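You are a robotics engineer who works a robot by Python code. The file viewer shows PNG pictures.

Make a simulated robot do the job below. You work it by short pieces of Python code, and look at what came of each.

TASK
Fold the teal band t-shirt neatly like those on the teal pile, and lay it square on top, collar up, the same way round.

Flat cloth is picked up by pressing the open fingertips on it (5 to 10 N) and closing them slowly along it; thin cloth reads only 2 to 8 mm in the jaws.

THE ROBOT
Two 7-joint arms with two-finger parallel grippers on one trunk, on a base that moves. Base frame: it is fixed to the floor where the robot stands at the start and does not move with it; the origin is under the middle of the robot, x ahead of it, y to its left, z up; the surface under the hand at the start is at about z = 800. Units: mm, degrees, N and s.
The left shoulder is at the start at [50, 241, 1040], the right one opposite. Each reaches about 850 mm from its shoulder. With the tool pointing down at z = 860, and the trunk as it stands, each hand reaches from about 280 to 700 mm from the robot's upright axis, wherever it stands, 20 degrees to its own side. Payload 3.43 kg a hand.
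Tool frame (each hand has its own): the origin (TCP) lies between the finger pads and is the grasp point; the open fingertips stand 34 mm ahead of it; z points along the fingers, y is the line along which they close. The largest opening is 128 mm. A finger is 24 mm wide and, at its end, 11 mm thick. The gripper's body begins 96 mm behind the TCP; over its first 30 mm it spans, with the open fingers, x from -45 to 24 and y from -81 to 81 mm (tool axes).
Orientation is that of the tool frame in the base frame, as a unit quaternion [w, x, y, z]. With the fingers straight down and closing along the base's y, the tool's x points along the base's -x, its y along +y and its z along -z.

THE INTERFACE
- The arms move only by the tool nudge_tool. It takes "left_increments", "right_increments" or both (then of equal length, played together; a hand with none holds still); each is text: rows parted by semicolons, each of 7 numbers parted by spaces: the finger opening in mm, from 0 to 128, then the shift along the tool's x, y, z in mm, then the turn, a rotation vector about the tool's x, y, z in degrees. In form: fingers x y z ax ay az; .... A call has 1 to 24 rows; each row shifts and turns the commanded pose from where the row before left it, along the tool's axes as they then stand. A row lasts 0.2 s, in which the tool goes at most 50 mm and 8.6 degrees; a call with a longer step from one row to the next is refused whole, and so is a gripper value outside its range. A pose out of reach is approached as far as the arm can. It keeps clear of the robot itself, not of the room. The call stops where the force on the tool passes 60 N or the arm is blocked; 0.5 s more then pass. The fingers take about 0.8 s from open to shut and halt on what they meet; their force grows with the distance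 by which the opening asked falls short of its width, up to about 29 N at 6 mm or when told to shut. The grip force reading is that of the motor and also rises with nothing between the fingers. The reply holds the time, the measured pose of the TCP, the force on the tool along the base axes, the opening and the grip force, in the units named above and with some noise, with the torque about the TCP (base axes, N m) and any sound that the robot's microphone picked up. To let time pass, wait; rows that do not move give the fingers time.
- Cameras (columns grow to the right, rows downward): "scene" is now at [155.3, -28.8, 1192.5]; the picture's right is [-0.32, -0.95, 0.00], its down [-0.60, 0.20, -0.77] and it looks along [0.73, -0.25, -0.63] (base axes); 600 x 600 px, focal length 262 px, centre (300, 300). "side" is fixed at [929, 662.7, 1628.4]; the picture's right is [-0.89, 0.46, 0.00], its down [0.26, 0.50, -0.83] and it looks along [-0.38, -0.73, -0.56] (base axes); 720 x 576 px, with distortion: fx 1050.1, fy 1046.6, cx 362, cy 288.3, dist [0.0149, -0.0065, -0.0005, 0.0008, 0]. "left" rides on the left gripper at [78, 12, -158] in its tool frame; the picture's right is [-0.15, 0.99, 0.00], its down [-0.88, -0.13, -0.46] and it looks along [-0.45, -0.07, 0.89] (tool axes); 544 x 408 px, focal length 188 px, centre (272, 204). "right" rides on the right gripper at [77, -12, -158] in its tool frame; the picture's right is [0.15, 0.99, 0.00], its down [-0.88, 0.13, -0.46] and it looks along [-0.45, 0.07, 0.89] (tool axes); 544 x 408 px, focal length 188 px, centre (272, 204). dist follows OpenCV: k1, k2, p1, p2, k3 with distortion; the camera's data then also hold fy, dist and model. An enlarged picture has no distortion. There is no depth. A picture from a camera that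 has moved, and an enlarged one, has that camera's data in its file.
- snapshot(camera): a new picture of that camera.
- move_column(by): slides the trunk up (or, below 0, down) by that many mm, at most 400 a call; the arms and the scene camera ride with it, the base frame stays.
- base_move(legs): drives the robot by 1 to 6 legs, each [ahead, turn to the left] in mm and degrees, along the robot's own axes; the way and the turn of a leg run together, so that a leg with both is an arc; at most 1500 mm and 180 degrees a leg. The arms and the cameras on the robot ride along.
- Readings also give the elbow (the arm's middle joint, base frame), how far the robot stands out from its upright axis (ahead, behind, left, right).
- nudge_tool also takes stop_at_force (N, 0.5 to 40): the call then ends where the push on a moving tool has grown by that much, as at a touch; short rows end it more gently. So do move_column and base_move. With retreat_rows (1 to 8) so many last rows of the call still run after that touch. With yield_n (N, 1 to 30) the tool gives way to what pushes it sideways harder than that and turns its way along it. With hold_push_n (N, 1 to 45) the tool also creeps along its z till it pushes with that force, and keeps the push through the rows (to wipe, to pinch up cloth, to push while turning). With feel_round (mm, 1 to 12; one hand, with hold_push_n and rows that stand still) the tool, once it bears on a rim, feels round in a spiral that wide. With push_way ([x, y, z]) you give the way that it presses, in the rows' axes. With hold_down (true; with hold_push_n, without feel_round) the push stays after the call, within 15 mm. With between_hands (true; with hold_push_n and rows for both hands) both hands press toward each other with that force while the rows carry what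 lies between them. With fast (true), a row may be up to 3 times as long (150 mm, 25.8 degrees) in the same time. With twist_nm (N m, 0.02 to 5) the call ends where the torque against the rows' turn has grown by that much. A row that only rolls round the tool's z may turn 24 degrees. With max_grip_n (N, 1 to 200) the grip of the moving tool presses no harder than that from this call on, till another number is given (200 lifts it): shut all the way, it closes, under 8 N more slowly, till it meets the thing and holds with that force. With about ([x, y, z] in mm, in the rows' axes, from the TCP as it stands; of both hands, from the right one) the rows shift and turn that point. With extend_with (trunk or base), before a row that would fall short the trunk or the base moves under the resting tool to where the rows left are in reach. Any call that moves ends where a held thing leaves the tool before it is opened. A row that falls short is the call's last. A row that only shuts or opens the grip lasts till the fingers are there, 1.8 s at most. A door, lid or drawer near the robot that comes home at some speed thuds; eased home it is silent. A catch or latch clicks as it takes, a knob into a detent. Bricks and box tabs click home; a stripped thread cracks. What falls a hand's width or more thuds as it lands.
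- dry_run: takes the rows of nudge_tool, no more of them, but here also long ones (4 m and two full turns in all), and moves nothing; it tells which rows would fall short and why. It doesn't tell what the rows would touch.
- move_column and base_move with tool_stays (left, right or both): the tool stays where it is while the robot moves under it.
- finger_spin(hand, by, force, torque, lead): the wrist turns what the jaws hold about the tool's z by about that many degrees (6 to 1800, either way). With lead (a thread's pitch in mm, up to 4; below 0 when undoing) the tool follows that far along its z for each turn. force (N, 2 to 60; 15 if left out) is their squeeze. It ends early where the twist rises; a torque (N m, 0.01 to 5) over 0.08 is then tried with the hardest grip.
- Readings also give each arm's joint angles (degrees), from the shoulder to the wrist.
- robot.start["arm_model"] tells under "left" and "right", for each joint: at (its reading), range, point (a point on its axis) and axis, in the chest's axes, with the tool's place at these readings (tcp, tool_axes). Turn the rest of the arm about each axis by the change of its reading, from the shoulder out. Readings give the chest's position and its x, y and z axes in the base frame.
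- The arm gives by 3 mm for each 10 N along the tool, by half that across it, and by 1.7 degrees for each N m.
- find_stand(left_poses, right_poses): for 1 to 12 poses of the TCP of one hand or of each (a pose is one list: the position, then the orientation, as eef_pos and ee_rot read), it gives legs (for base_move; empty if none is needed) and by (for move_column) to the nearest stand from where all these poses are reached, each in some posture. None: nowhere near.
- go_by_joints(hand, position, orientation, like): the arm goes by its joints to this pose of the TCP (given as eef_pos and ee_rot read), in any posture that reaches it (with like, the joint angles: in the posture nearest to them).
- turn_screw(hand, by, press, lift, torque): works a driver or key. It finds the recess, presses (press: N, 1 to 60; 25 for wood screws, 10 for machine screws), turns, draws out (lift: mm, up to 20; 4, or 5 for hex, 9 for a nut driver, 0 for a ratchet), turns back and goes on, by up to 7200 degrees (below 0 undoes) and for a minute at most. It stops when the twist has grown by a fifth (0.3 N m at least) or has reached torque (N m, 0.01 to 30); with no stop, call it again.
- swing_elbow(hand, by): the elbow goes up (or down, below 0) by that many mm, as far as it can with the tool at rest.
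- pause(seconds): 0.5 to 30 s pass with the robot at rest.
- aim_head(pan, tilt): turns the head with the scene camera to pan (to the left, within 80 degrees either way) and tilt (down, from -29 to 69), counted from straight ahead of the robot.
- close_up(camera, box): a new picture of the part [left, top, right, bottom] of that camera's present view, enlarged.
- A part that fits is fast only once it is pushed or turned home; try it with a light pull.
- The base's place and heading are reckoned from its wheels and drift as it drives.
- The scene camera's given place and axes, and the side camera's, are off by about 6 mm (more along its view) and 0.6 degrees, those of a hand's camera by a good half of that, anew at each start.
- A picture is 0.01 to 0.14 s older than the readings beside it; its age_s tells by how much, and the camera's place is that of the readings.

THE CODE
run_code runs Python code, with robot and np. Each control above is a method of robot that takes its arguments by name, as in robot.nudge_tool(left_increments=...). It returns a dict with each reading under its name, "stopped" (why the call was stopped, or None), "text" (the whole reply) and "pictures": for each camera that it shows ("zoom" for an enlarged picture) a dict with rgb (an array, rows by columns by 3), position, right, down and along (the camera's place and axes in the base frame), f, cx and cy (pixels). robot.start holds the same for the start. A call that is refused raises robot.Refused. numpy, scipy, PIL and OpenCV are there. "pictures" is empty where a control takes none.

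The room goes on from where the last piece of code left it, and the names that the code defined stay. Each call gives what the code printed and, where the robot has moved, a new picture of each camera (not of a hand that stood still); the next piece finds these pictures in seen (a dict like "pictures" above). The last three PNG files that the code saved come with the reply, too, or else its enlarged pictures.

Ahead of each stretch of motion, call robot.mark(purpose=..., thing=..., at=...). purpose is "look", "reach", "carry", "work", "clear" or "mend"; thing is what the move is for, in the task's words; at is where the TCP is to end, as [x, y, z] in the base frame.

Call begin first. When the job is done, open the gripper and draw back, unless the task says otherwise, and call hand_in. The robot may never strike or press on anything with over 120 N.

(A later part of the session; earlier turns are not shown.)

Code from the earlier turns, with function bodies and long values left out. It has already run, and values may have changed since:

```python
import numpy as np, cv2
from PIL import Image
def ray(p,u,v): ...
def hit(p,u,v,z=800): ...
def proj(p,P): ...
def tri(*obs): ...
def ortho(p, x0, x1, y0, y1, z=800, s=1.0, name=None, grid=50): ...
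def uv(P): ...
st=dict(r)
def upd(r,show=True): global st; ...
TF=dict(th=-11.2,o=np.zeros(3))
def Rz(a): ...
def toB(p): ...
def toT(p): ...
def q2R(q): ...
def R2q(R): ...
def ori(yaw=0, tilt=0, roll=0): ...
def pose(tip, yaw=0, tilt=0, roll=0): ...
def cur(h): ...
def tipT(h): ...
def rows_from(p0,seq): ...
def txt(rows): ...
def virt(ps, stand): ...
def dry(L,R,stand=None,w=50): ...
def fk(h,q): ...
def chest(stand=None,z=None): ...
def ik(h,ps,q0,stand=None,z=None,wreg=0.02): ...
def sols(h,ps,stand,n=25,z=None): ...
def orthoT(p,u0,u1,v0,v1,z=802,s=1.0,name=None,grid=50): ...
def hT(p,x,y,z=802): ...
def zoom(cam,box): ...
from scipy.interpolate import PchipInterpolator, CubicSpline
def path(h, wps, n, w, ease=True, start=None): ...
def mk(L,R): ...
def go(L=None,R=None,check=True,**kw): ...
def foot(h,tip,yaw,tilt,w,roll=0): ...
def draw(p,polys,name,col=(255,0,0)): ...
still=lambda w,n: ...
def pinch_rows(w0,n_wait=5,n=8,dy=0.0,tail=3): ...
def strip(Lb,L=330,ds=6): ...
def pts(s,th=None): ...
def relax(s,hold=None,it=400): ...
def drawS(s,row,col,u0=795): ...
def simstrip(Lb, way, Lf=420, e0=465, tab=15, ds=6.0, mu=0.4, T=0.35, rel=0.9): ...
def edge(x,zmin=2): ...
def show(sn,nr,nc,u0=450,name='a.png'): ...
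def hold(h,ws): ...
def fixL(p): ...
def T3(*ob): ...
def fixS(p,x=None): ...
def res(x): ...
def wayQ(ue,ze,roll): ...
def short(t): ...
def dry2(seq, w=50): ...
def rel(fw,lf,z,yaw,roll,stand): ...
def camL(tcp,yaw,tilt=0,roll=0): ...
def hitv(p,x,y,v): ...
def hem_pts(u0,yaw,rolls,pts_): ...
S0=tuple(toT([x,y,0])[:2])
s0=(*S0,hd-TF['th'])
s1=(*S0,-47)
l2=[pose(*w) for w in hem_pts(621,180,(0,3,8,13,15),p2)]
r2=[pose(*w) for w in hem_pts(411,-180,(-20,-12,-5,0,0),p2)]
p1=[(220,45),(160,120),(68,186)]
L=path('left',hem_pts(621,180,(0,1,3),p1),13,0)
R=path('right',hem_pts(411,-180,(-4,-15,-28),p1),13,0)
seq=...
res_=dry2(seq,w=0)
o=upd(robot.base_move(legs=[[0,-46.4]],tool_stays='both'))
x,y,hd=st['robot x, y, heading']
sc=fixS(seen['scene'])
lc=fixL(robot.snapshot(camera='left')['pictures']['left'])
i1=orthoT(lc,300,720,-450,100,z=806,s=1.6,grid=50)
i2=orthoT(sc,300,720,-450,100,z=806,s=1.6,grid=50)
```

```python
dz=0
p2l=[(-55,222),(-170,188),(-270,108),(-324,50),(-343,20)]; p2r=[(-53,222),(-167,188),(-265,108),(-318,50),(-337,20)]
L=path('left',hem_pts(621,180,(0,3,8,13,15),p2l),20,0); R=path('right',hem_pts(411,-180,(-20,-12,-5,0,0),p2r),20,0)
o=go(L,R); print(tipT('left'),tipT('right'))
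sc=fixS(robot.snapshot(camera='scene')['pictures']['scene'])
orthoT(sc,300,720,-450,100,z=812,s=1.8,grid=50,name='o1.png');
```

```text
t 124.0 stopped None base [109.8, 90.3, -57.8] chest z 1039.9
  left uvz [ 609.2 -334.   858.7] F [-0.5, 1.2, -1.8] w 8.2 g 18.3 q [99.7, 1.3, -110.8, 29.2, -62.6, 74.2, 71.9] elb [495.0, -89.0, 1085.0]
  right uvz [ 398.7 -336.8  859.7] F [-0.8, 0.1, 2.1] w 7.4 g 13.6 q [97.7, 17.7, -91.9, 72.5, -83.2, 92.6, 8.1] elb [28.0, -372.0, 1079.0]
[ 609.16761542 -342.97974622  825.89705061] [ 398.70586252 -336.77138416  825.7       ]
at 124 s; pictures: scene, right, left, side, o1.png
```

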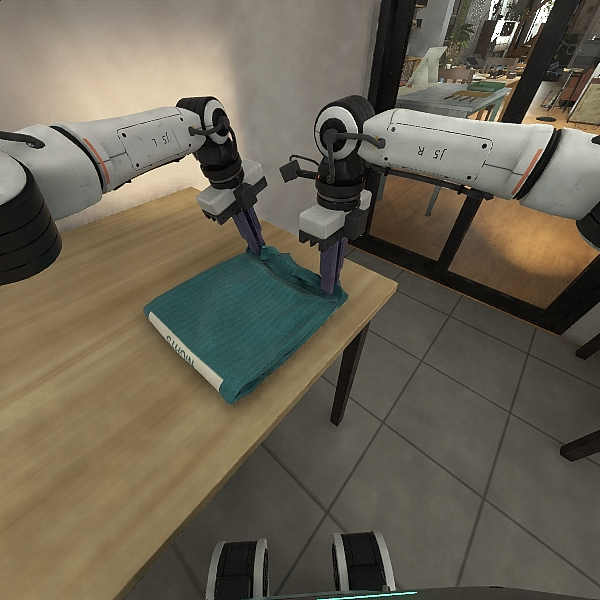

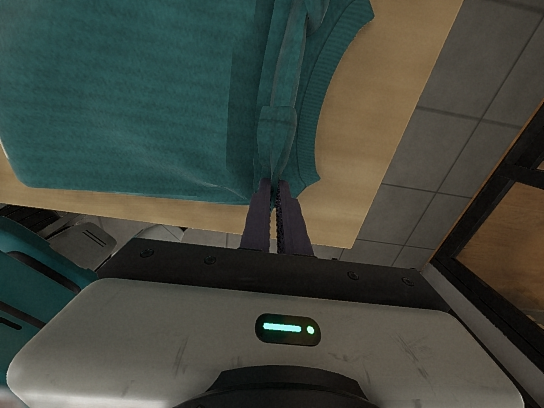

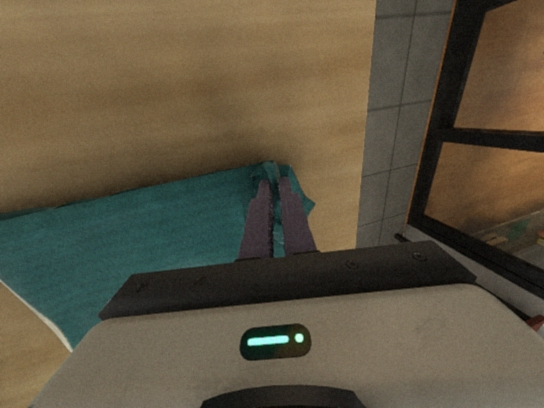

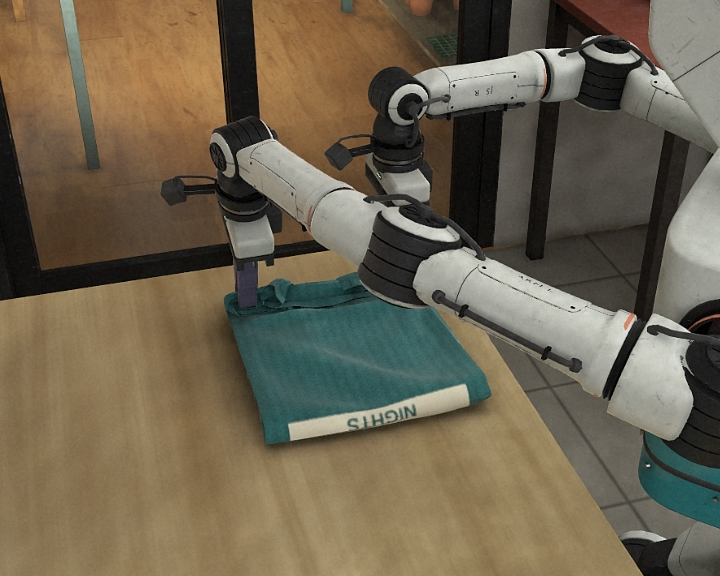

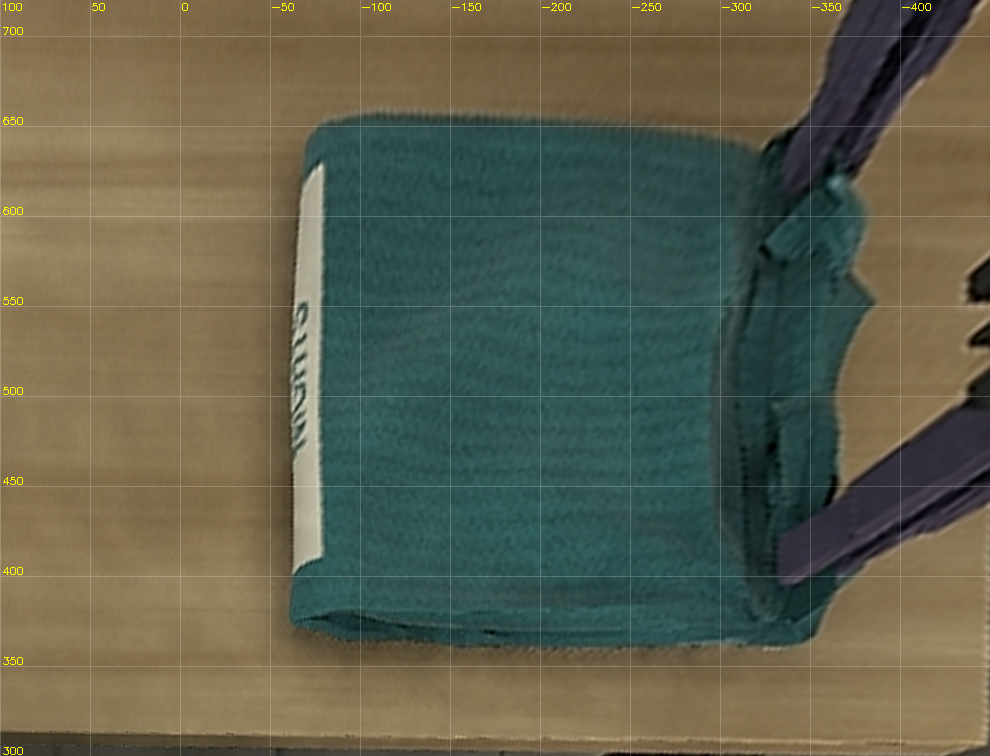

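```python
robot.mark(purpose='clear',thing='hem of the teal band t-shirt (let go and smooth it)',at=pose((608,-400,860),180,0,27)[0].round().tolist())
L=hold('left',[14,24,24]); R=hold('right',[14,24,24])
L+=path('left',[((609,-358,825),180,0,18),((608,-405,826),180,0,27)],9,24,ease=False)
R+=path('right',[((399,-352,820),-180,0,0),((398,-399,819),-180,0,0)],9,24,ease=False)
L+=path('left',[((607,-400,868),180,0,28)],4,24,start=L[-1][0]); R+=path('right',[((398,-396,866),-180,0,0)],4,24,start=R[-1][0])
o=go(L,R)
sc=fixS(robot.snapshot(camera='scene')['pictures']['scene'])
orthoT(sc,300,720,-450,100,z=812,s=1.8,grid=50,name='o1.png');
```

```text
t 137.4 stopped None base [109.8, 90.3, -57.8] chest z 1039.9
  left uvz [ 606.7 -385.9  896.9] F [1.2, -0.7, -2.8] w 24.4 g 0.1 q [99.9, -0.7, -106.4, 24.9, -61.4, 66.0, 69.7] elb [484.0, -94.0, 1088.1]
  right uvz [ 398.4 -396.8  899.5] F [-1.6, -0.4, 0.4] w 24.2 g 0.0 q [100.6, 16.5, -90.7, 58.3, -82.4, 97.2, -4.5] elb [33.0, -367.0, 1095.0]
at 137 s; pictures: scene, right, left, side, o1.png
```

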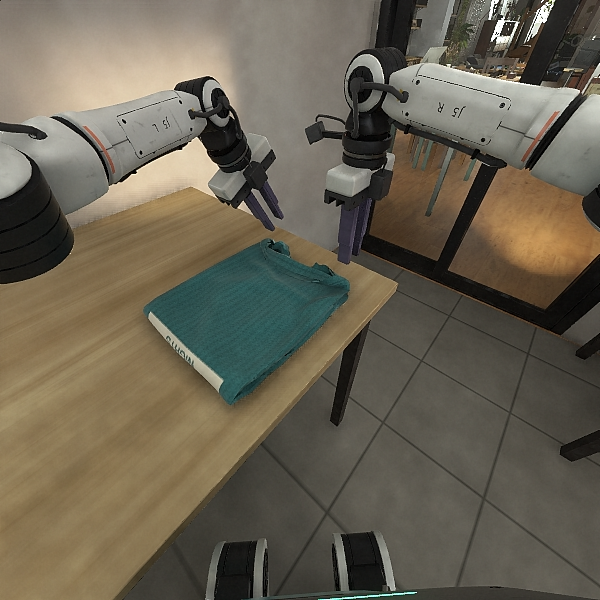

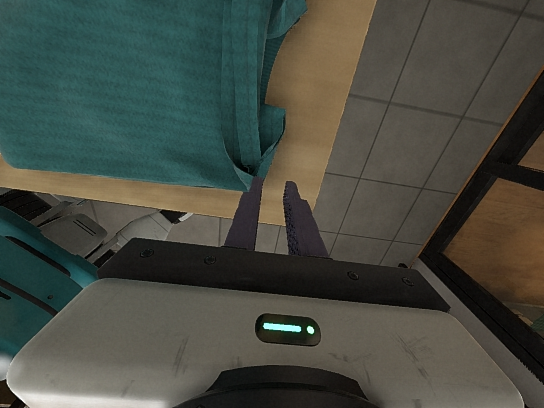

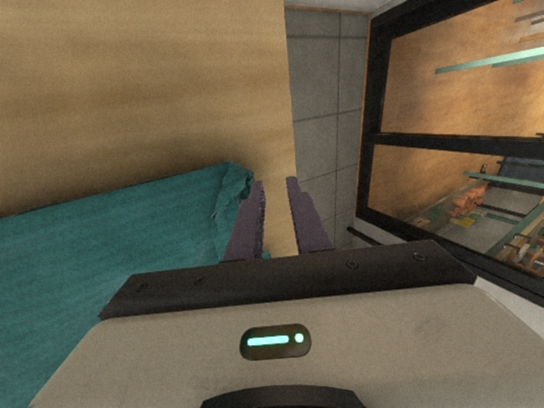

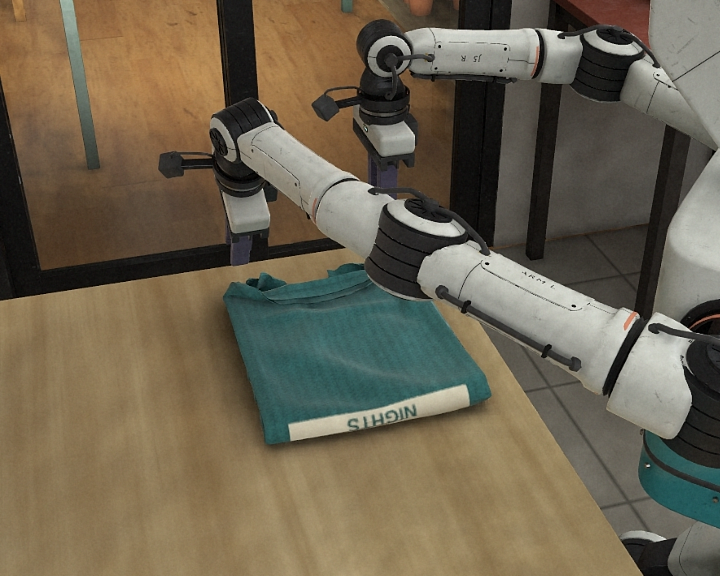

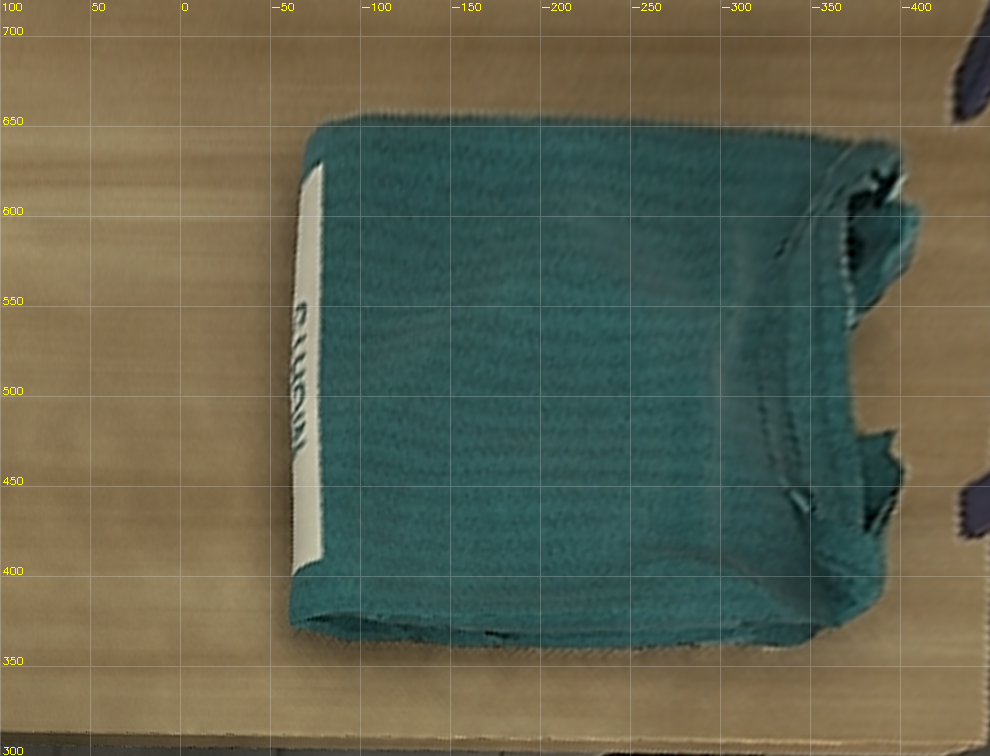

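```python
P6=dict(seen)
a=fixS(zoom('scene',[245,220,365,340])); b=zoom('side',[205,235,385,379]); c=fixS(zoom('scene',[130,290,270,430]))
d=zoom('side',[245,340,505,470])
Image.fromarray(a['rgb']).save('a.png');Image.fromarray(b['rgb']).save('b.png');Image.fromarray(c['rgb']).save('c.png')
```

```text
at 137 s; pictures: a.png, b.png, c.png
```

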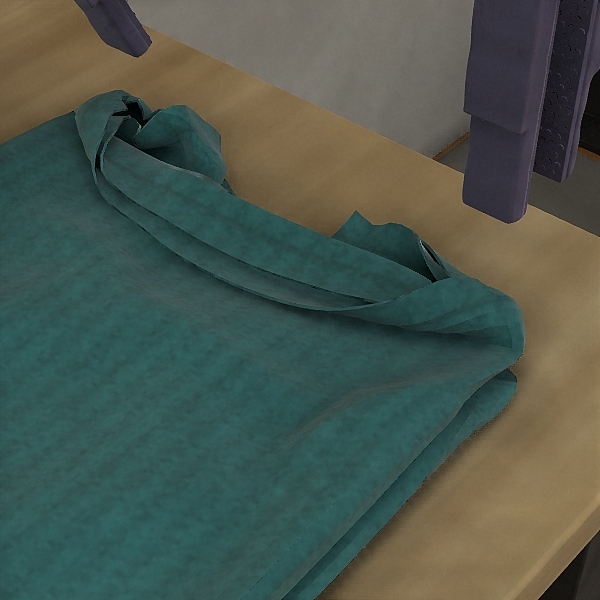

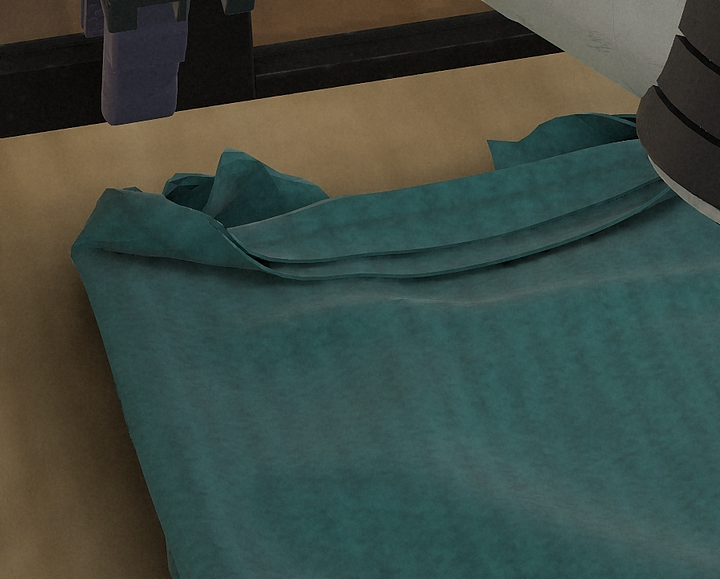

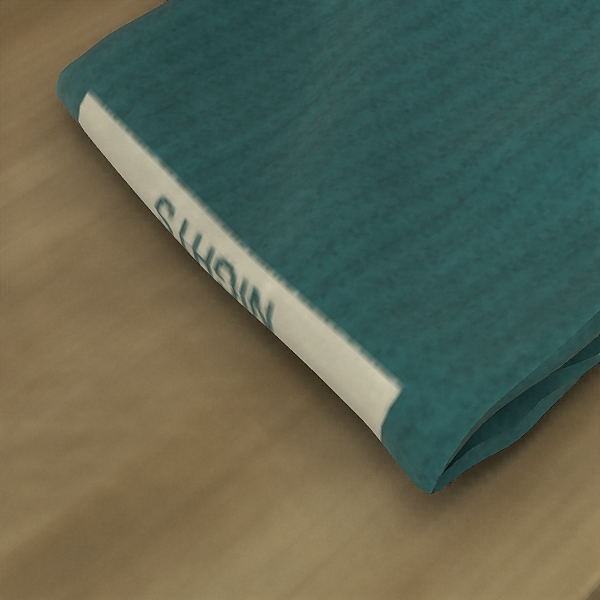

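```python
rc=seen['right']; zr=zoom('right',[170,0,330,200]); Image.fromarray(zr['rgb']).save('a.png')
for z in (808,815,822,829):
    print(z,'scene edge',hT(a,215,275,z)[:2],hT(a,300,308,z)[:2],'right cam',hT(rc,226,30,z)[:2],hT(rc,222,90,z)[:2],hT(rc,221,135,z)[:2])
print('banner corners',T3((c,88,92),(P6['side'],287,424)),T3((c,404,388),(P6['side'],466,384)))
for z in (808,812,816): print(z,[hT(c,x,y,z)[:2].tolist() for x,y in ((60,100),(150,215),(260,325),(432,493))], hT(rc,0,140,z)[:2],hT(rc,8,166,z)[:2])
```

```text
808 scene edge [ 502.2 -326. ] [ 459.9 -332.7] right cam [ 537.9 -328.8] [ 484.8 -326.2] [ 435.8 -326.2]
815 scene edge [ 496.4 -320. ] [ 454.9 -326.6] right cam [ 536.1 -330.4] [ 484.5 -327.8] [ 436.9 -327.9]
822 scene edge [ 490.5 -314. ] [ 449.8 -320.4] right cam [ 534.4 -332. ] [ 484.2 -329.5] [ 438.  -329.5]
829 scene edge [ 484.7 -307.9] [ 444.8 -314.3] right cam [ 532.6 -333.5] [ 484.  -331.1] [ 439.1 -331.2]
banner corners (array([609.9, -74. , 823.8]), array([3.5, 3.5])) (array([392.1, -72.1, 834.4]), array([3.9, 3.9]))
808 [[637.8, -69.4], [549.7, -62.0], [472.1, -61.7], [373.7, -62.3]] [388.7 -48.4] [353.7 -42.2]
812 [[633.0, -68.7], [545.8, -61.4], [469.1, -61.2], [371.8, -61.7]] [390.1 -53.8] [355.7 -47.7]
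816 [[628.2, -68.1], [542.0, -60.8], [466.1, -60.6], [369.8, -61.1]] [391.4 -59.2] [357.6 -53.2]
at 137 s; pictures: a.png
```

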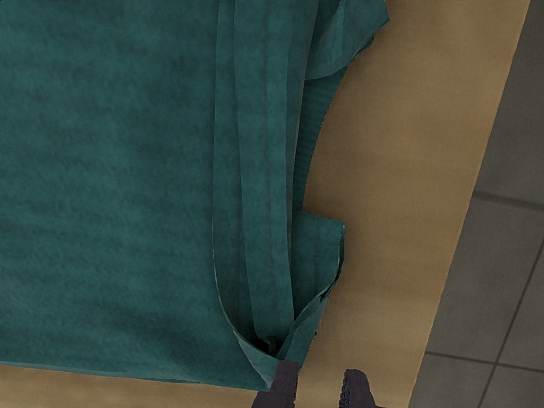

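```python
robot.mark(purpose='work',thing='hem of the teal band t-shirt (smooth it)',at=pose((503,-425,815),-90,22)[0].round().tolist())
L=path('left',[((610,-250,885),180,0,12),((612,-90,875),180,0,0)],12,(24,56))
R=path('right',[((430,-350,868),-150,0,0),((498,-302,845),-95,4),((503,-300,821),-90,5)],12,(24,40))
R+=path('right',[((503,-330,815),-90,9),((503,-375,814),-90,16),((503,-425,815),-90,23)],10,40,start=R[-1][0],ease=False)
R+=path('right',[((500,-422,850),-92,23)],2,40,start=R[-1][0])
L+=[L[-1]]*12
o=go(L,R)
sc=fixS(robot.snapshot(camera='scene')['pictures']['scene'])
orthoT(sc,300,720,-470,100,z=812,s=1.8,grid=50,name='o1.png');
```

```text
Traceback (most recent call last):
  File "code66", line 8, in <module>
    o=go(L,R)
  File "code11", line 24, in go
    k=mk(L,R)
  File "code11", line 21, in mk
    assert np.linalg.norm(rw[:,1:4],axis=1).max()<=50 and np.linalg.norm(rw[:,4:],axis=1).max()<=8.6,(h,np.linalg.norm(rw[:,1:4],axis=1).max(),np.linalg.norm(rw[:,4:],axis=1).max())
           ^^^^^^^^^^^^^^^^^^^^^^^^^^^^^^^^^^^^^^^^^^^^^^^^^^^^^^^^^^^^^^^^^^^^^^^^^^^^^^^^^^^^^^^^^
AssertionError: ('right', np.float64(18.00853963312682), np.float64(9.987780984657329))
at 137 s; pictures: none, as the robot has not moved
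```

```python
R=path('right',[((430,-350,868),-150,0,0),((498,-302,845),-100,4),((503,-300,821),-96,5)],12,(24,40),ease=False)
R+=path('right',[((503,-330,815),-92,9),((503,-375,814),-90,16),((503,-425,815),-90,23)],10,40,start=R[-1][0],ease=False)
R+=path('right',[((500,-422,850),-92,23)],2,40,start=R[-1][0])
o=go(L,R)
sc=fixS(robot.snapshot(camera='scene')['pictures']['scene'])
orthoT(sc,300,720,-470,100,z=812,s=1.8,grid=50,name='o1.png');
```

```text
t 142.9 stopped None base [109.8, 90.3, -57.8] chest z 1040.3
  left uvz [612.2 -89.1 909. ] F [-0.4, -0.1, -2.6] w 56.2 g 0.1 q [122.9, 39.4, -119.8, 88.3, -64.8, 83.9, 87.8] elb [611.0, 92.0, 1168.0]
  right uvz [ 500.1 -408.5  881.6] F [1.8, -0.4, -1.7] w 41.2 g 0.0 q [98.9, -10.5, -100.5, 28.6, -98.0, 89.3, -96.6] elb [156.0, -291.0, 1083.0]
at 143 s; pictures: scene, right, left, side, o1.png
```

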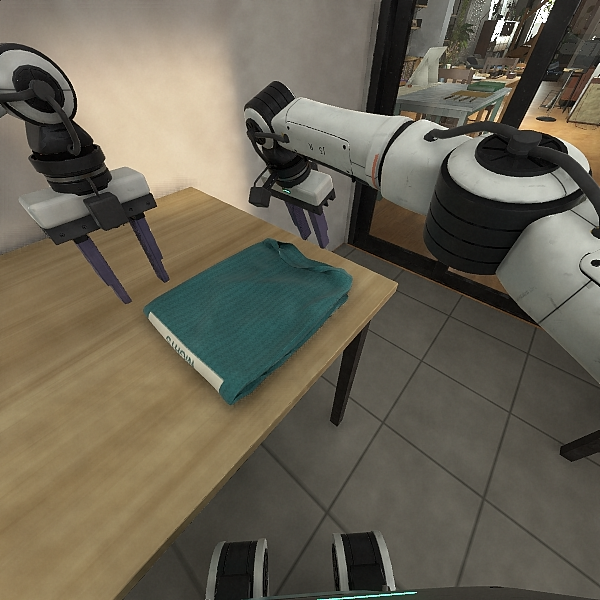

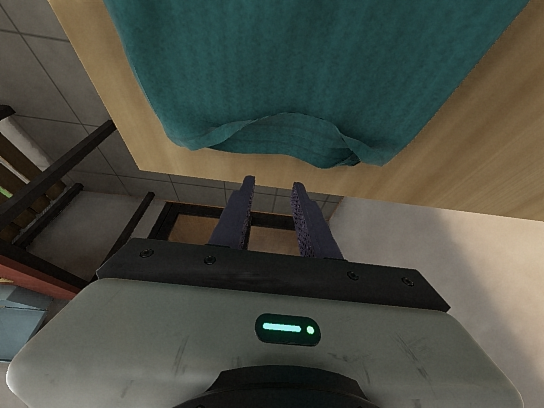

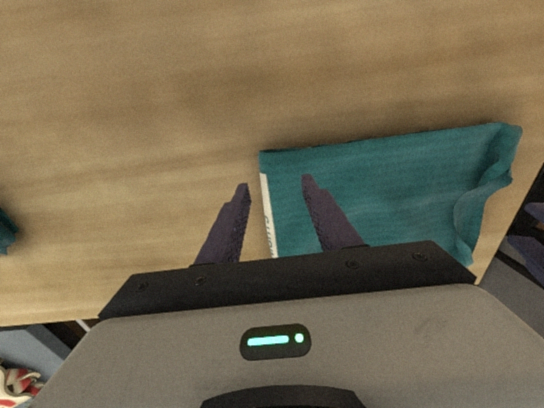

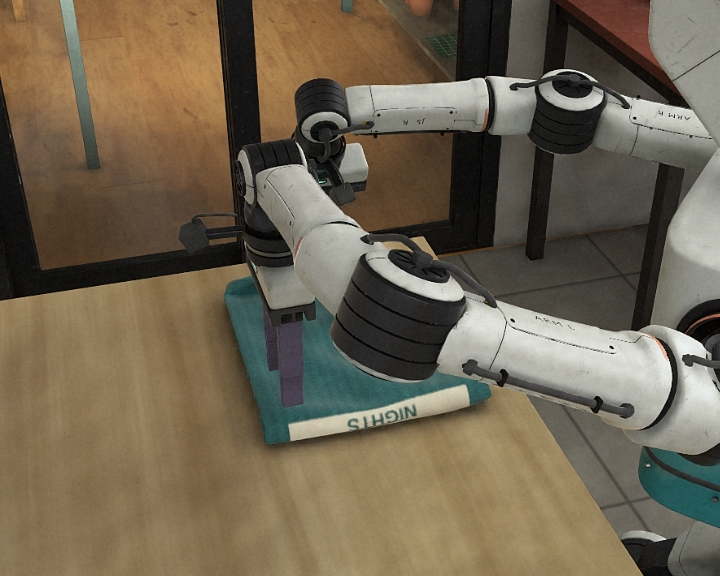

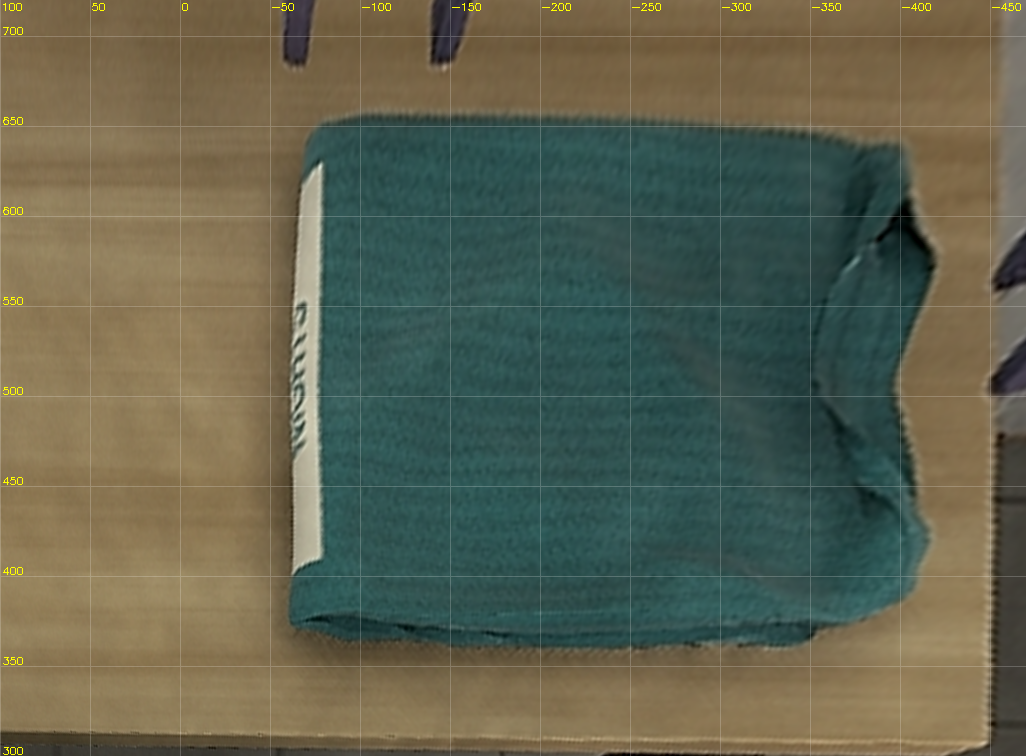

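```python
robot.mark(purpose='reach',thing='cross fold of the teal band t-shirt',at=pose((402,-82,812),-180)[0].round().tolist())
R=path('right',[((460,-290,872),-125,12),((402,-82,850),-180,0)],14,(40,46),ease=False)
L=path('left',[((607,-86,850),180,0,0)],14,(56,46))
o=go(L,R)
lc=fixL(robot.snapshot(camera='left')['pictures']['left']); rc=robot.snapshot(camera='right')['pictures']['right']
i1=orthoT(lc,340,670,-200,0,z=816,s=2.5,grid=20); i2=orthoT(rc,340,670,-200,0,z=816,s=2.5,grid=20)
Image.fromarray(np.hstack([i1,i2])).save('a.png')
```

```text
t 146.1 stopped None base [109.8, 90.3, -57.8] chest z 1039.4
  left uvz [607.4 -86.3 884.6] F [-1.2, 0.3, -3.5] w 46.2 g 0.0 q [122.1, 39.9, -122.0, 91.1, -65.7, 80.4, 88.7] elb [614.0, 93.0, 1163.0]
  right uvz [402.8 -80.9 882.6] F [0.5, -0.8, -0.4] w 47.2 g 0.0 q [102.1, -3.1, -87.5, 89.8, -78.1, 92.0, 46.9] elb [124.0, -314.0, 1105.0]
at 146 s; pictures: scene, right, left, side, a.png
```

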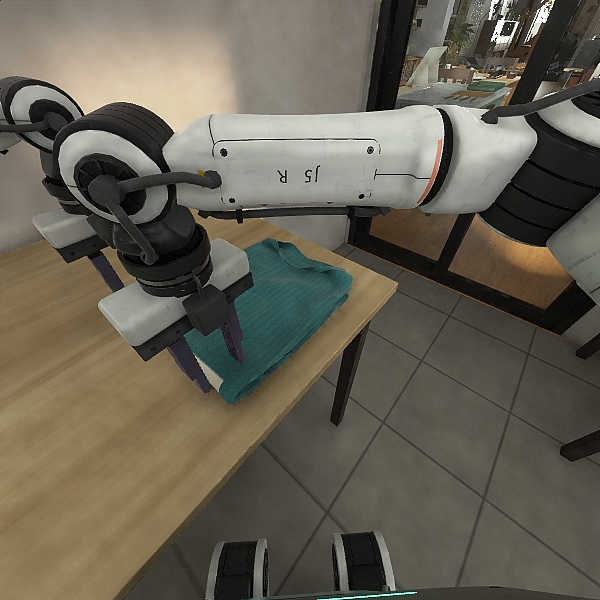

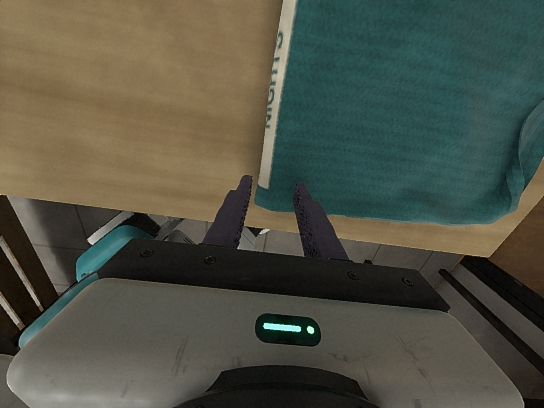

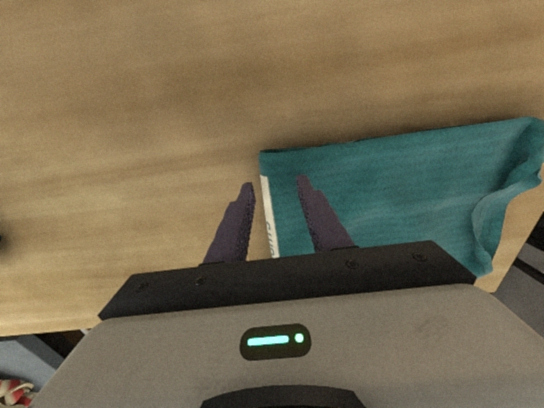

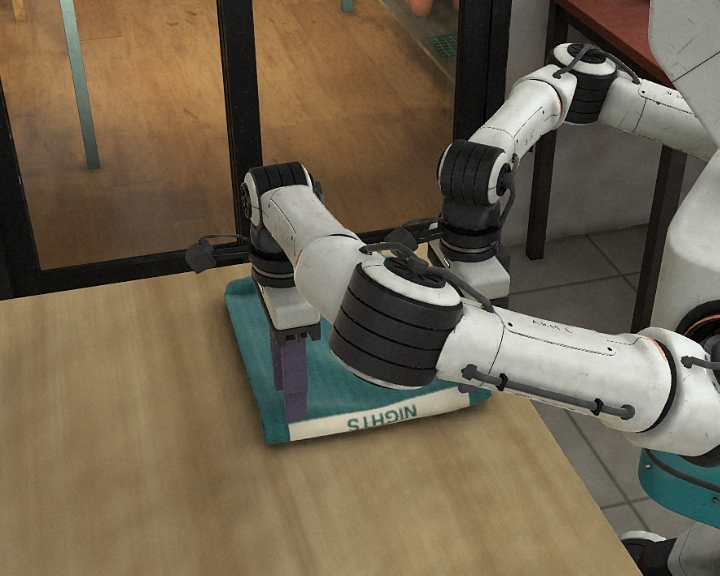

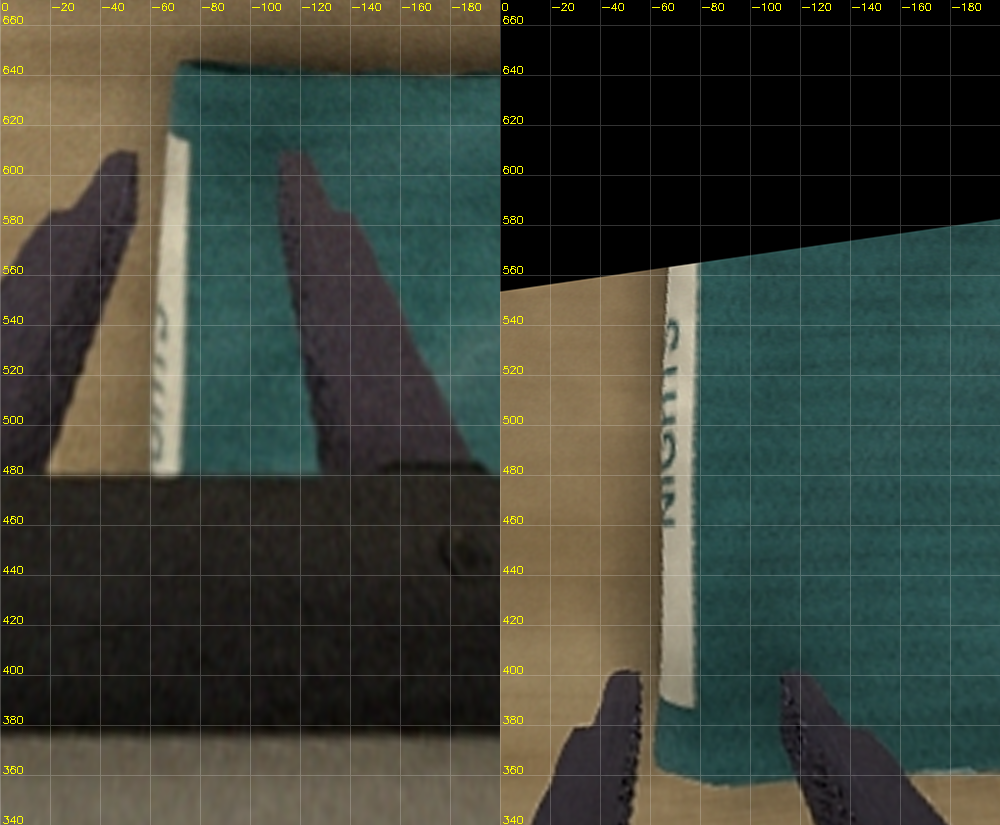

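```python
go(path('left',[((607,-88,832),180),((607,-89.5,815),180)],5,46),path('right',[((400,-85,832),-180),((400,-86,815),-180)],5,46))
robot.mark(purpose='carry',thing='folded teal band t-shirt',at=[905,310,905])
o=upd(robot.nudge_tool(left_increments=pinch_rows(46,8,9,16),right_increments=pinch_rows(46,8,9,16),hold_push_n=6))
print(tipT('left'),tipT('right'))
zl=zoom('left',[200,120,360,240]); zr=zoom('right',[190,90,370,225]); zs=zoom('side',[245,330,505,480])
```

```text
t 147.6 stopped None base [109.8, 90.3, -57.8] chest z 1039.5
  left uvz [606.7 -89.3 849.1] F [0.7, -0.4, 0.1] w 46.2 g 0.1 q [118.5, 39.6, -123.1, 92.0, -68.3, 76.3, 90.4] elb [617.0, 86.0, 1149.0]
  right uvz [400.5 -86.3 849.4] F [-1.4, -0.4, 0.8] w 44.2 g 0.0 q [98.8, -2.0, -90.4, 91.3, -80.8, 89.2, 46.2] elb [121.0, -321.0, 1087.0]
t 151.9 stopped None base [109.8, 90.3, -57.8] chest z 1039.5
  left uvz [ 606.4 -105.5  842.4] F [-0.2, 3.3, 6.3] w 8.4 g 22.2 q [116.3, 36.7, -122.3, 88.6, -68.2, 75.9, 89.9] elb [613.0, 68.0, 1145.0]
  right uvz [ 400.1 -100.8  844.8] F [2.2, 3.4, 5.6] w 12.0 g 24.1 q [98.2, 0.3, -90.9, 92.0, -81.6, 88.4, 44.5] elb [111.0, -329.0, 1083.0]
[ 606.50578669 -105.44286651  808.40013605] [ 400.20809707 -100.52231182  810.80136127]
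at 152 s; pictures: scene, right, left, side, 242_zoom.png, 243_zoom.png, 244_zoom.png
```

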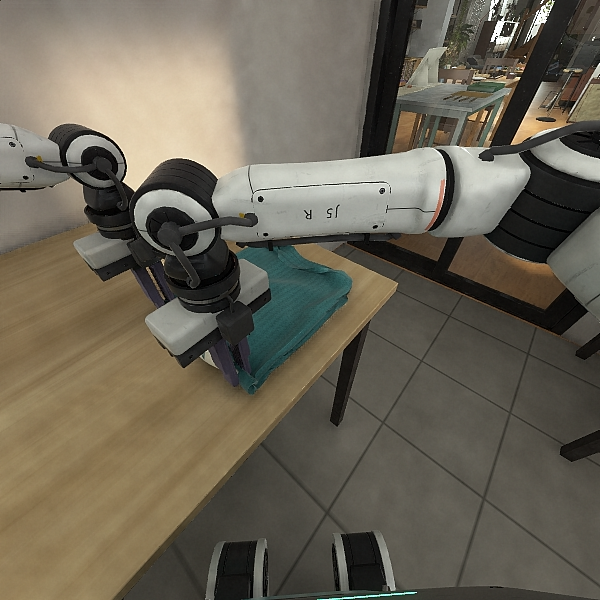

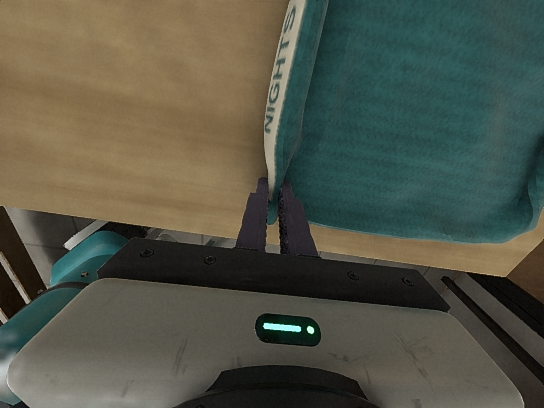

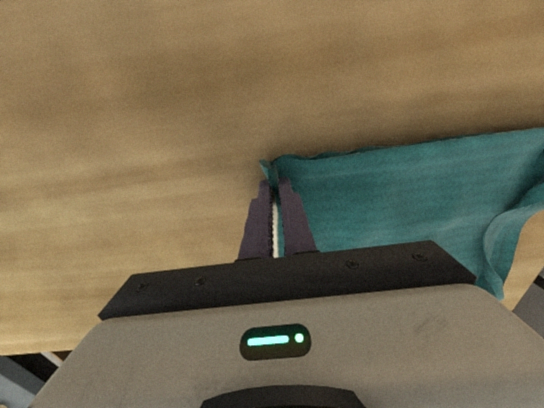

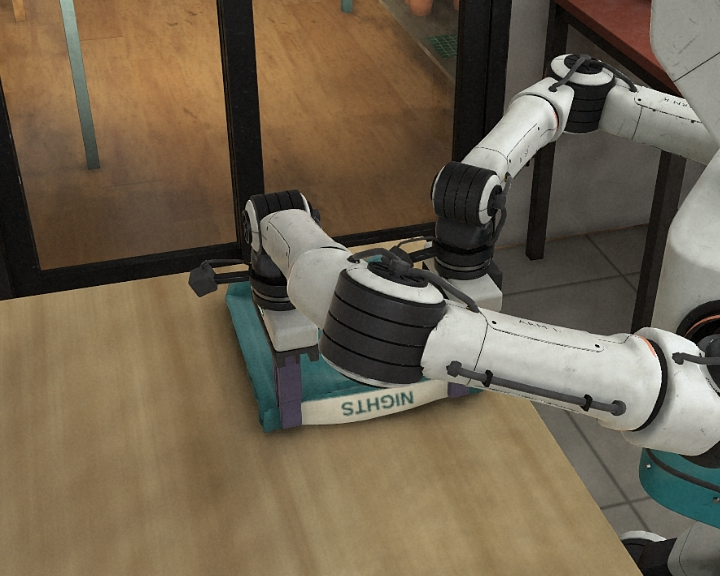

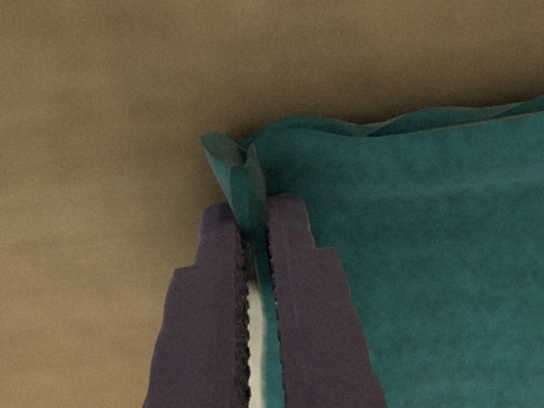

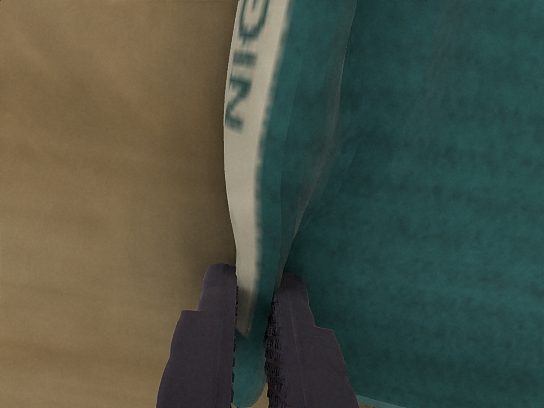

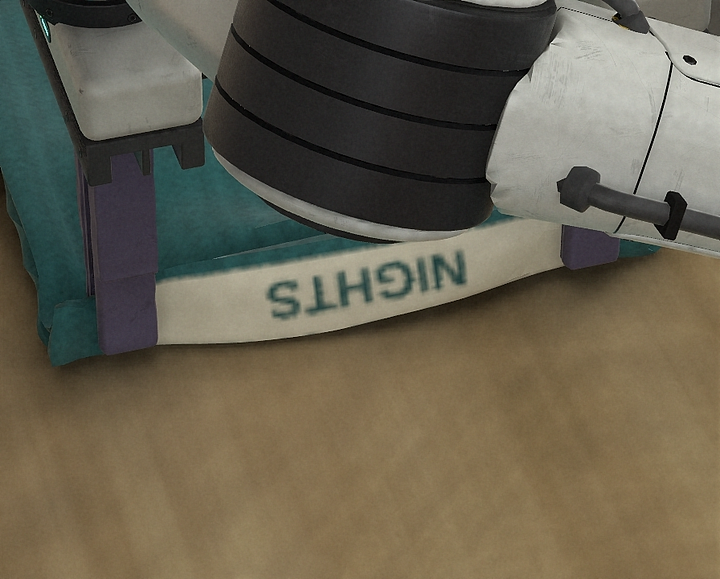

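```python
x,y,hd=st['robot x, y, heading']; s1=(*toT([x,y,0])[:2],hd-TF['th'])
def pair(c,ang,z,tilt,sep=206.3):
    # c: middle (u,v); ang: direction the print's back faces (laying direction), table axes
    n=Rz(ang).apply([0,1,0])
    return (((c[0]+n[0]*sep/2,c[1]+n[1]*sep/2,z),ang+270,0,tilt),((c[0]-n[0]*sep/2,c[1]-n[1]*sep/2,z),ang-90,0,tilt))
def ahead(s,d,lf=0): p=Rz(s[2]).apply([d,lf,0]); return (s[0]+p[0],s[1]+p[1])
def P2_(pr,dz): return tuple(pose((w[0][0],w[0][1],w[0][2]-dz),*w[1:]) for w in pr)
for up in (100,130,160):
  for s2 in ((120,305,9),(125,315,9)):
    seq=[(*P2_(pair((503,-150),-90,1040,8),up),s1),(*P2_(pair((495,-190),-85,1150,18),up),s1),(*P2_(pair(ahead(s1,480),s1[2],1215,30),up),s1),
         (*P2_(pair((560,486),0,1215,30),up),s2),(*P2_(pair((720,486),0,1080,30),up),s2),(*P2_(pair((850,486),0,885,35),up),s2),(*P2_(pair((895,486),0,872,47),up),s2)]
    print(up,s2,dry2(seq,w=0))
print(ahead(s1,480))
```

```text
100 (120, 305, 9) ok
100 (125, 315, 9) ok
130 (120, 305, 9) ok
130 (125, 315, 9) ok
160 (120, 305, 9) ok
160 (125, 315, 9) ok
(np.float64(419.97151932830093), np.float64(-238.8486597740835))
at 152 s; pictures: scene, side
```

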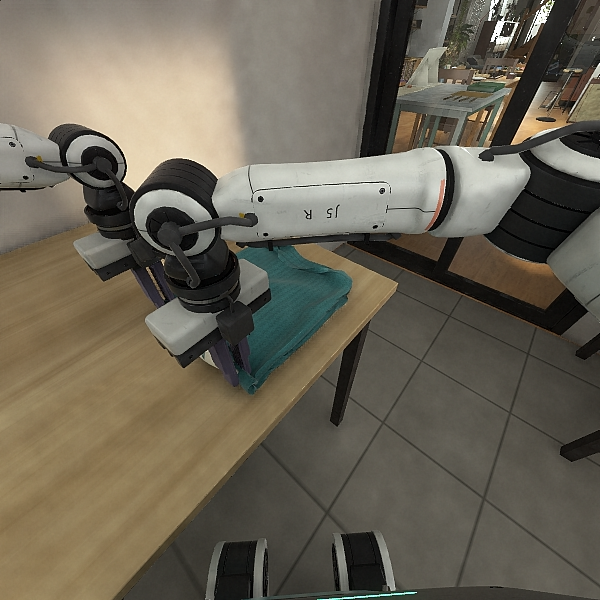

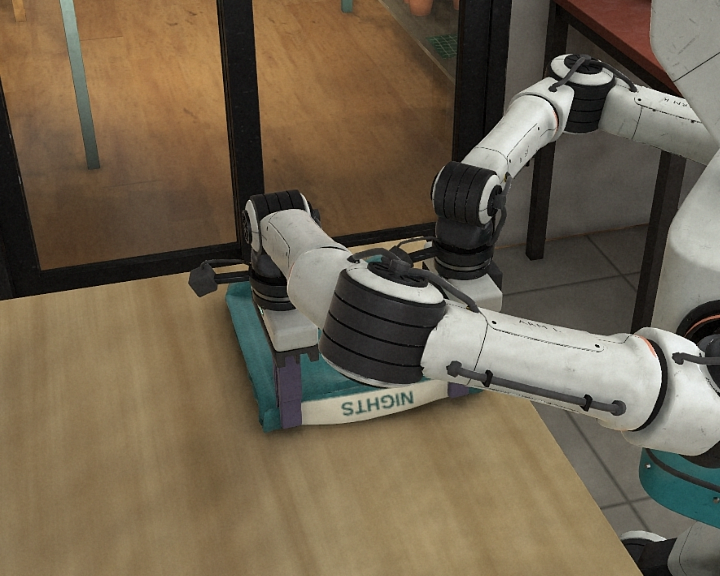

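```python
def pairpath(keys,n,w=0,ease=True,sep=206.3):
    K=np.array(keys,float)  # u,v,ang,z,tilt
    d=np.linalg.norm(np.diff(K[:,[0,1,3]],axis=0),axis=1)+2.5*np.abs(np.diff(K[:,2]))+2*np.abs(np.diff(K[:,4]))+1e-3
    s=np.r_[0,np.cumsum(d)]/d.sum(); f=PchipInterpolator(s,K,axis=0)
    t=np.arange(1,n+1)/n
    if ease: t=0.4*t+0.6*(0.5-0.5*np.cos(np.pi*t))
    L=[];R=[]
    for k in f(np.clip(t,0,1)):
        a_,b_=pair(k[:2],k[2],k[3],k[4],sep); L.append((pose(*a_),w)); R.append((pose(*b_),w))
    return L,R
L,R=pairpath([(503.3,-103,-90,812,0),(503,-112,-90,860,2),(503,-150,-90,950,8),(503,-200,-90,1050,16)],14)
o=go(L,R)
o=upd(robot.move_column(by=120)); print(tipT('left'),tipT('right'))
```

```text
t 155.2 stopped None base [109.8, 90.3, -57.8] chest z 1040.5
  left uvz [ 606.3 -190.3 1079.5] F [-0.9, 0.1, -2.7] w 7.6 g 20.3 q [128.1, 25.7, -108.2, 60.9, -57.3, 90.4, 81.2] elb [563.0, 45.0, 1213.0]
  right uvz [ 401.  -190.3 1080.3] F [2.6, -0.7, -0.7] w 11.6 g 22.5 q [134.1, -2.5, -98.3, 68.5, -60.8, 104.3, 21.0] elb [80.0, -250.0, 1253.0]
t 157.3 stopped None base [109.9, 90.2, -57.8] chest z 1160.0
  left uvz [ 606.4 -190.2 1197.7] F [0.4, -0.6, -1.0] w 7.6 g 19.3 q [128.8, 25.6, -109.7, 61.2, -56.2, 89.7, 81.0] elb [562.0, 46.0, 1335.0]
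  right uvz [ 401.5 -190.9 1199.1] F [0.6, -0.7, -2.4] w 11.6 g 23.5 q [134.1, -2.5, -98.5, 68.5, -60.7, 104.1, 21.0] elb [80.0, -250.0, 1373.0]
[ 606.37475765 -199.57737523 1165.00746753] [ 401.25806679 -200.57306893 1166.49301405]
at 158 s; pictures: scene, right, left, side
```

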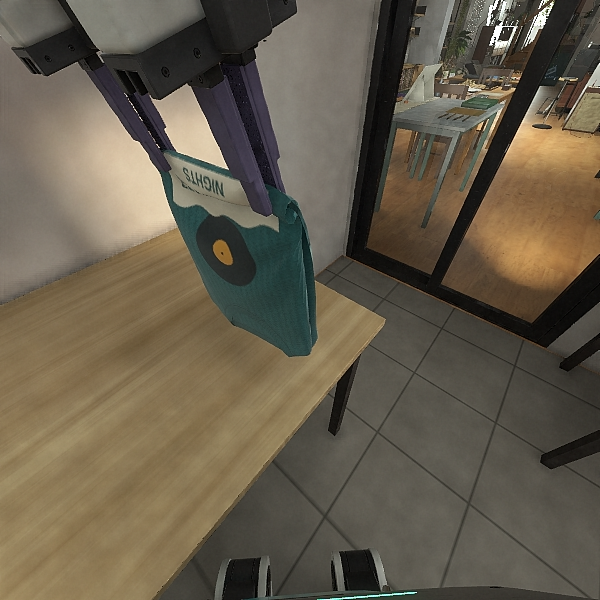

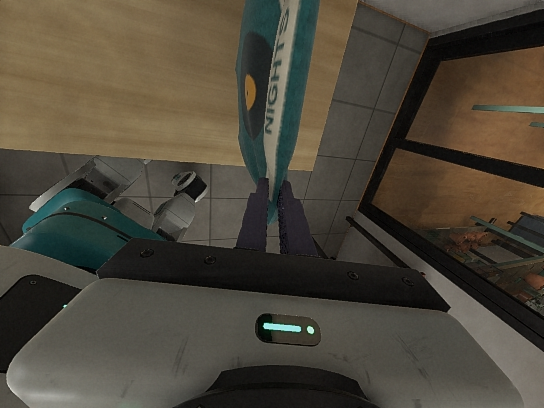

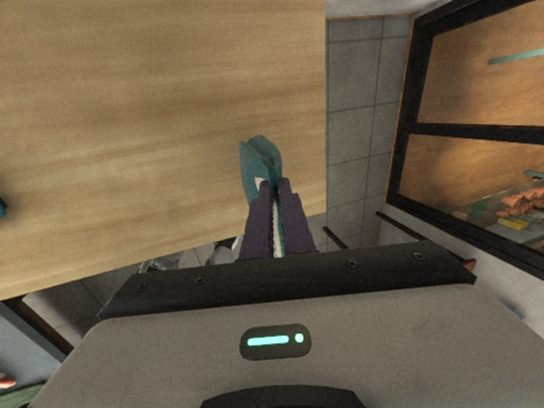

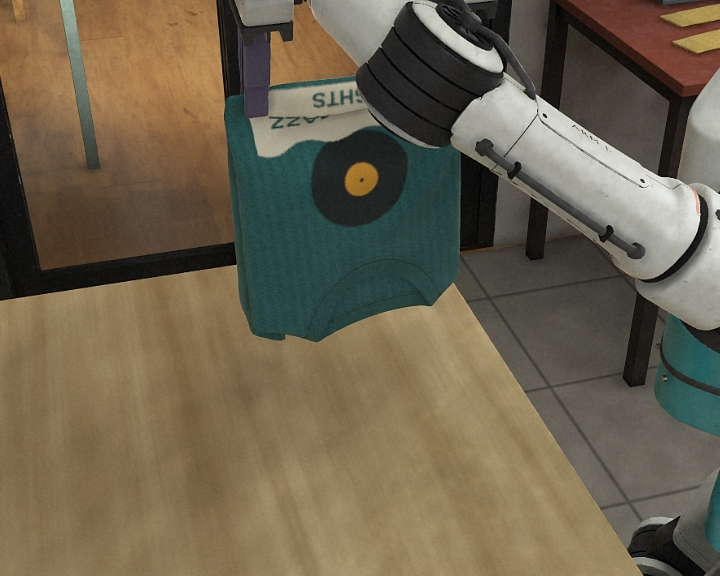

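```python
a=fixS(zoom('scene',[150,135,330,315])); b=zoom('side',[205,60,475,350])
sc=fixS(seen['scene']); sd=seen['side']
Image.fromarray(a['rgb']).save('a.png');Image.fromarray(b['rgb']).save('b.png')
for n,(x,y) in dict(neckfar=(316,342),necknear=(433,305),shnear=(457,280),hemfar=(283,339),cornerfar=(252,333),topfar=(226,98)).items(): print(n,hitv(sd,x,y,-205))
print(T3((sc,235,326),(sd,316,342)),T3((sc,288,356),(sd,433,305)))
```

```text
neckfar [ 539.9 -205.   829.3]
necknear [ 384.3 -205.   856. ]
shnear [ 353.3 -205.   888.9]
hemfar [ 582.  -205.   842.9]
cornerfar [ 620.3 -205.   860.2]
topfar [ 629.6 -205.  1172.7]
(array([ 544.7, -192.2,  842.2]), array([2.8, 2.8])) (array([ 390.6, -198. ,  865.7]), array([4.4, 4.4]))
at 159 s; pictures: a.png, b.png
```

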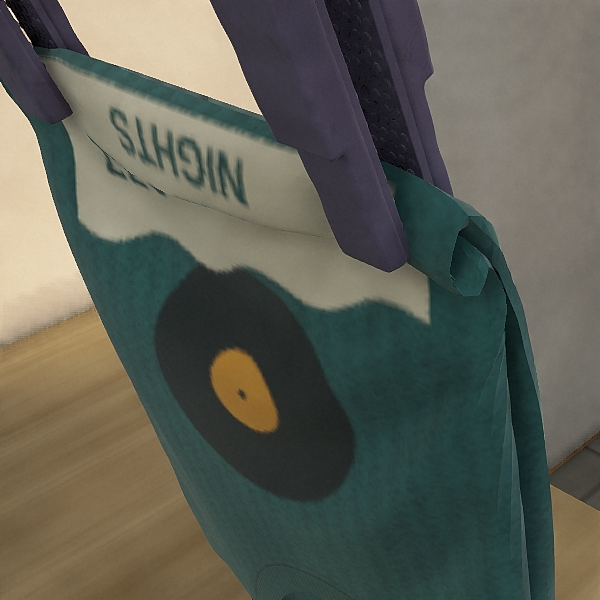

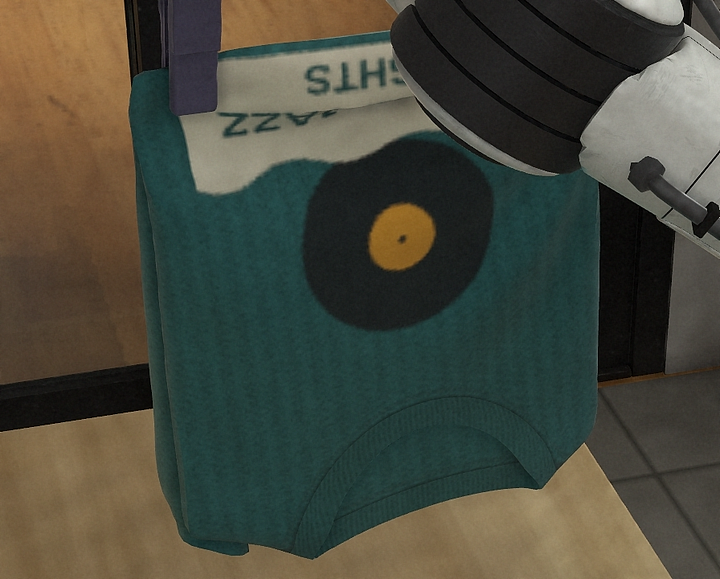

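```python
robot.mark(purpose='mend',thing='tuck in the folded teal band t-shirt',at=np.round(st['right_eef_pos']).tolist())
o=upd(robot.nudge_tool(right_increments=still(0,8),max_grip_n=1.5))
b=zoom('side',[205,60,475,350]); zr=zoom('right',[190,90,370,225])
```

```text
t 160.2 stopped None base [109.8, 90.3, -57.8] chest z 1160.0
  left uvz [ 606.1 -190.2 1198.4] F [0.1, -0.4, -1.7] w 7.6 g 20.1 q [128.9, 25.5, -109.7, 61.1, -56.2, 89.7, 81.0] elb [562.0, 46.0, 1335.0]
  right uvz [ 401.  -191.6 1199.6] F [0.3, -1.1, -4.0] w 15.2 g 4.2 q [134.1, -2.3, -98.4, 68.4, -60.6, 104.1, 20.8] elb [79.0, -251.0, 1373.0]
at 160 s; pictures: scene, right, side, 260_zoom.png, 261_zoom.png
```

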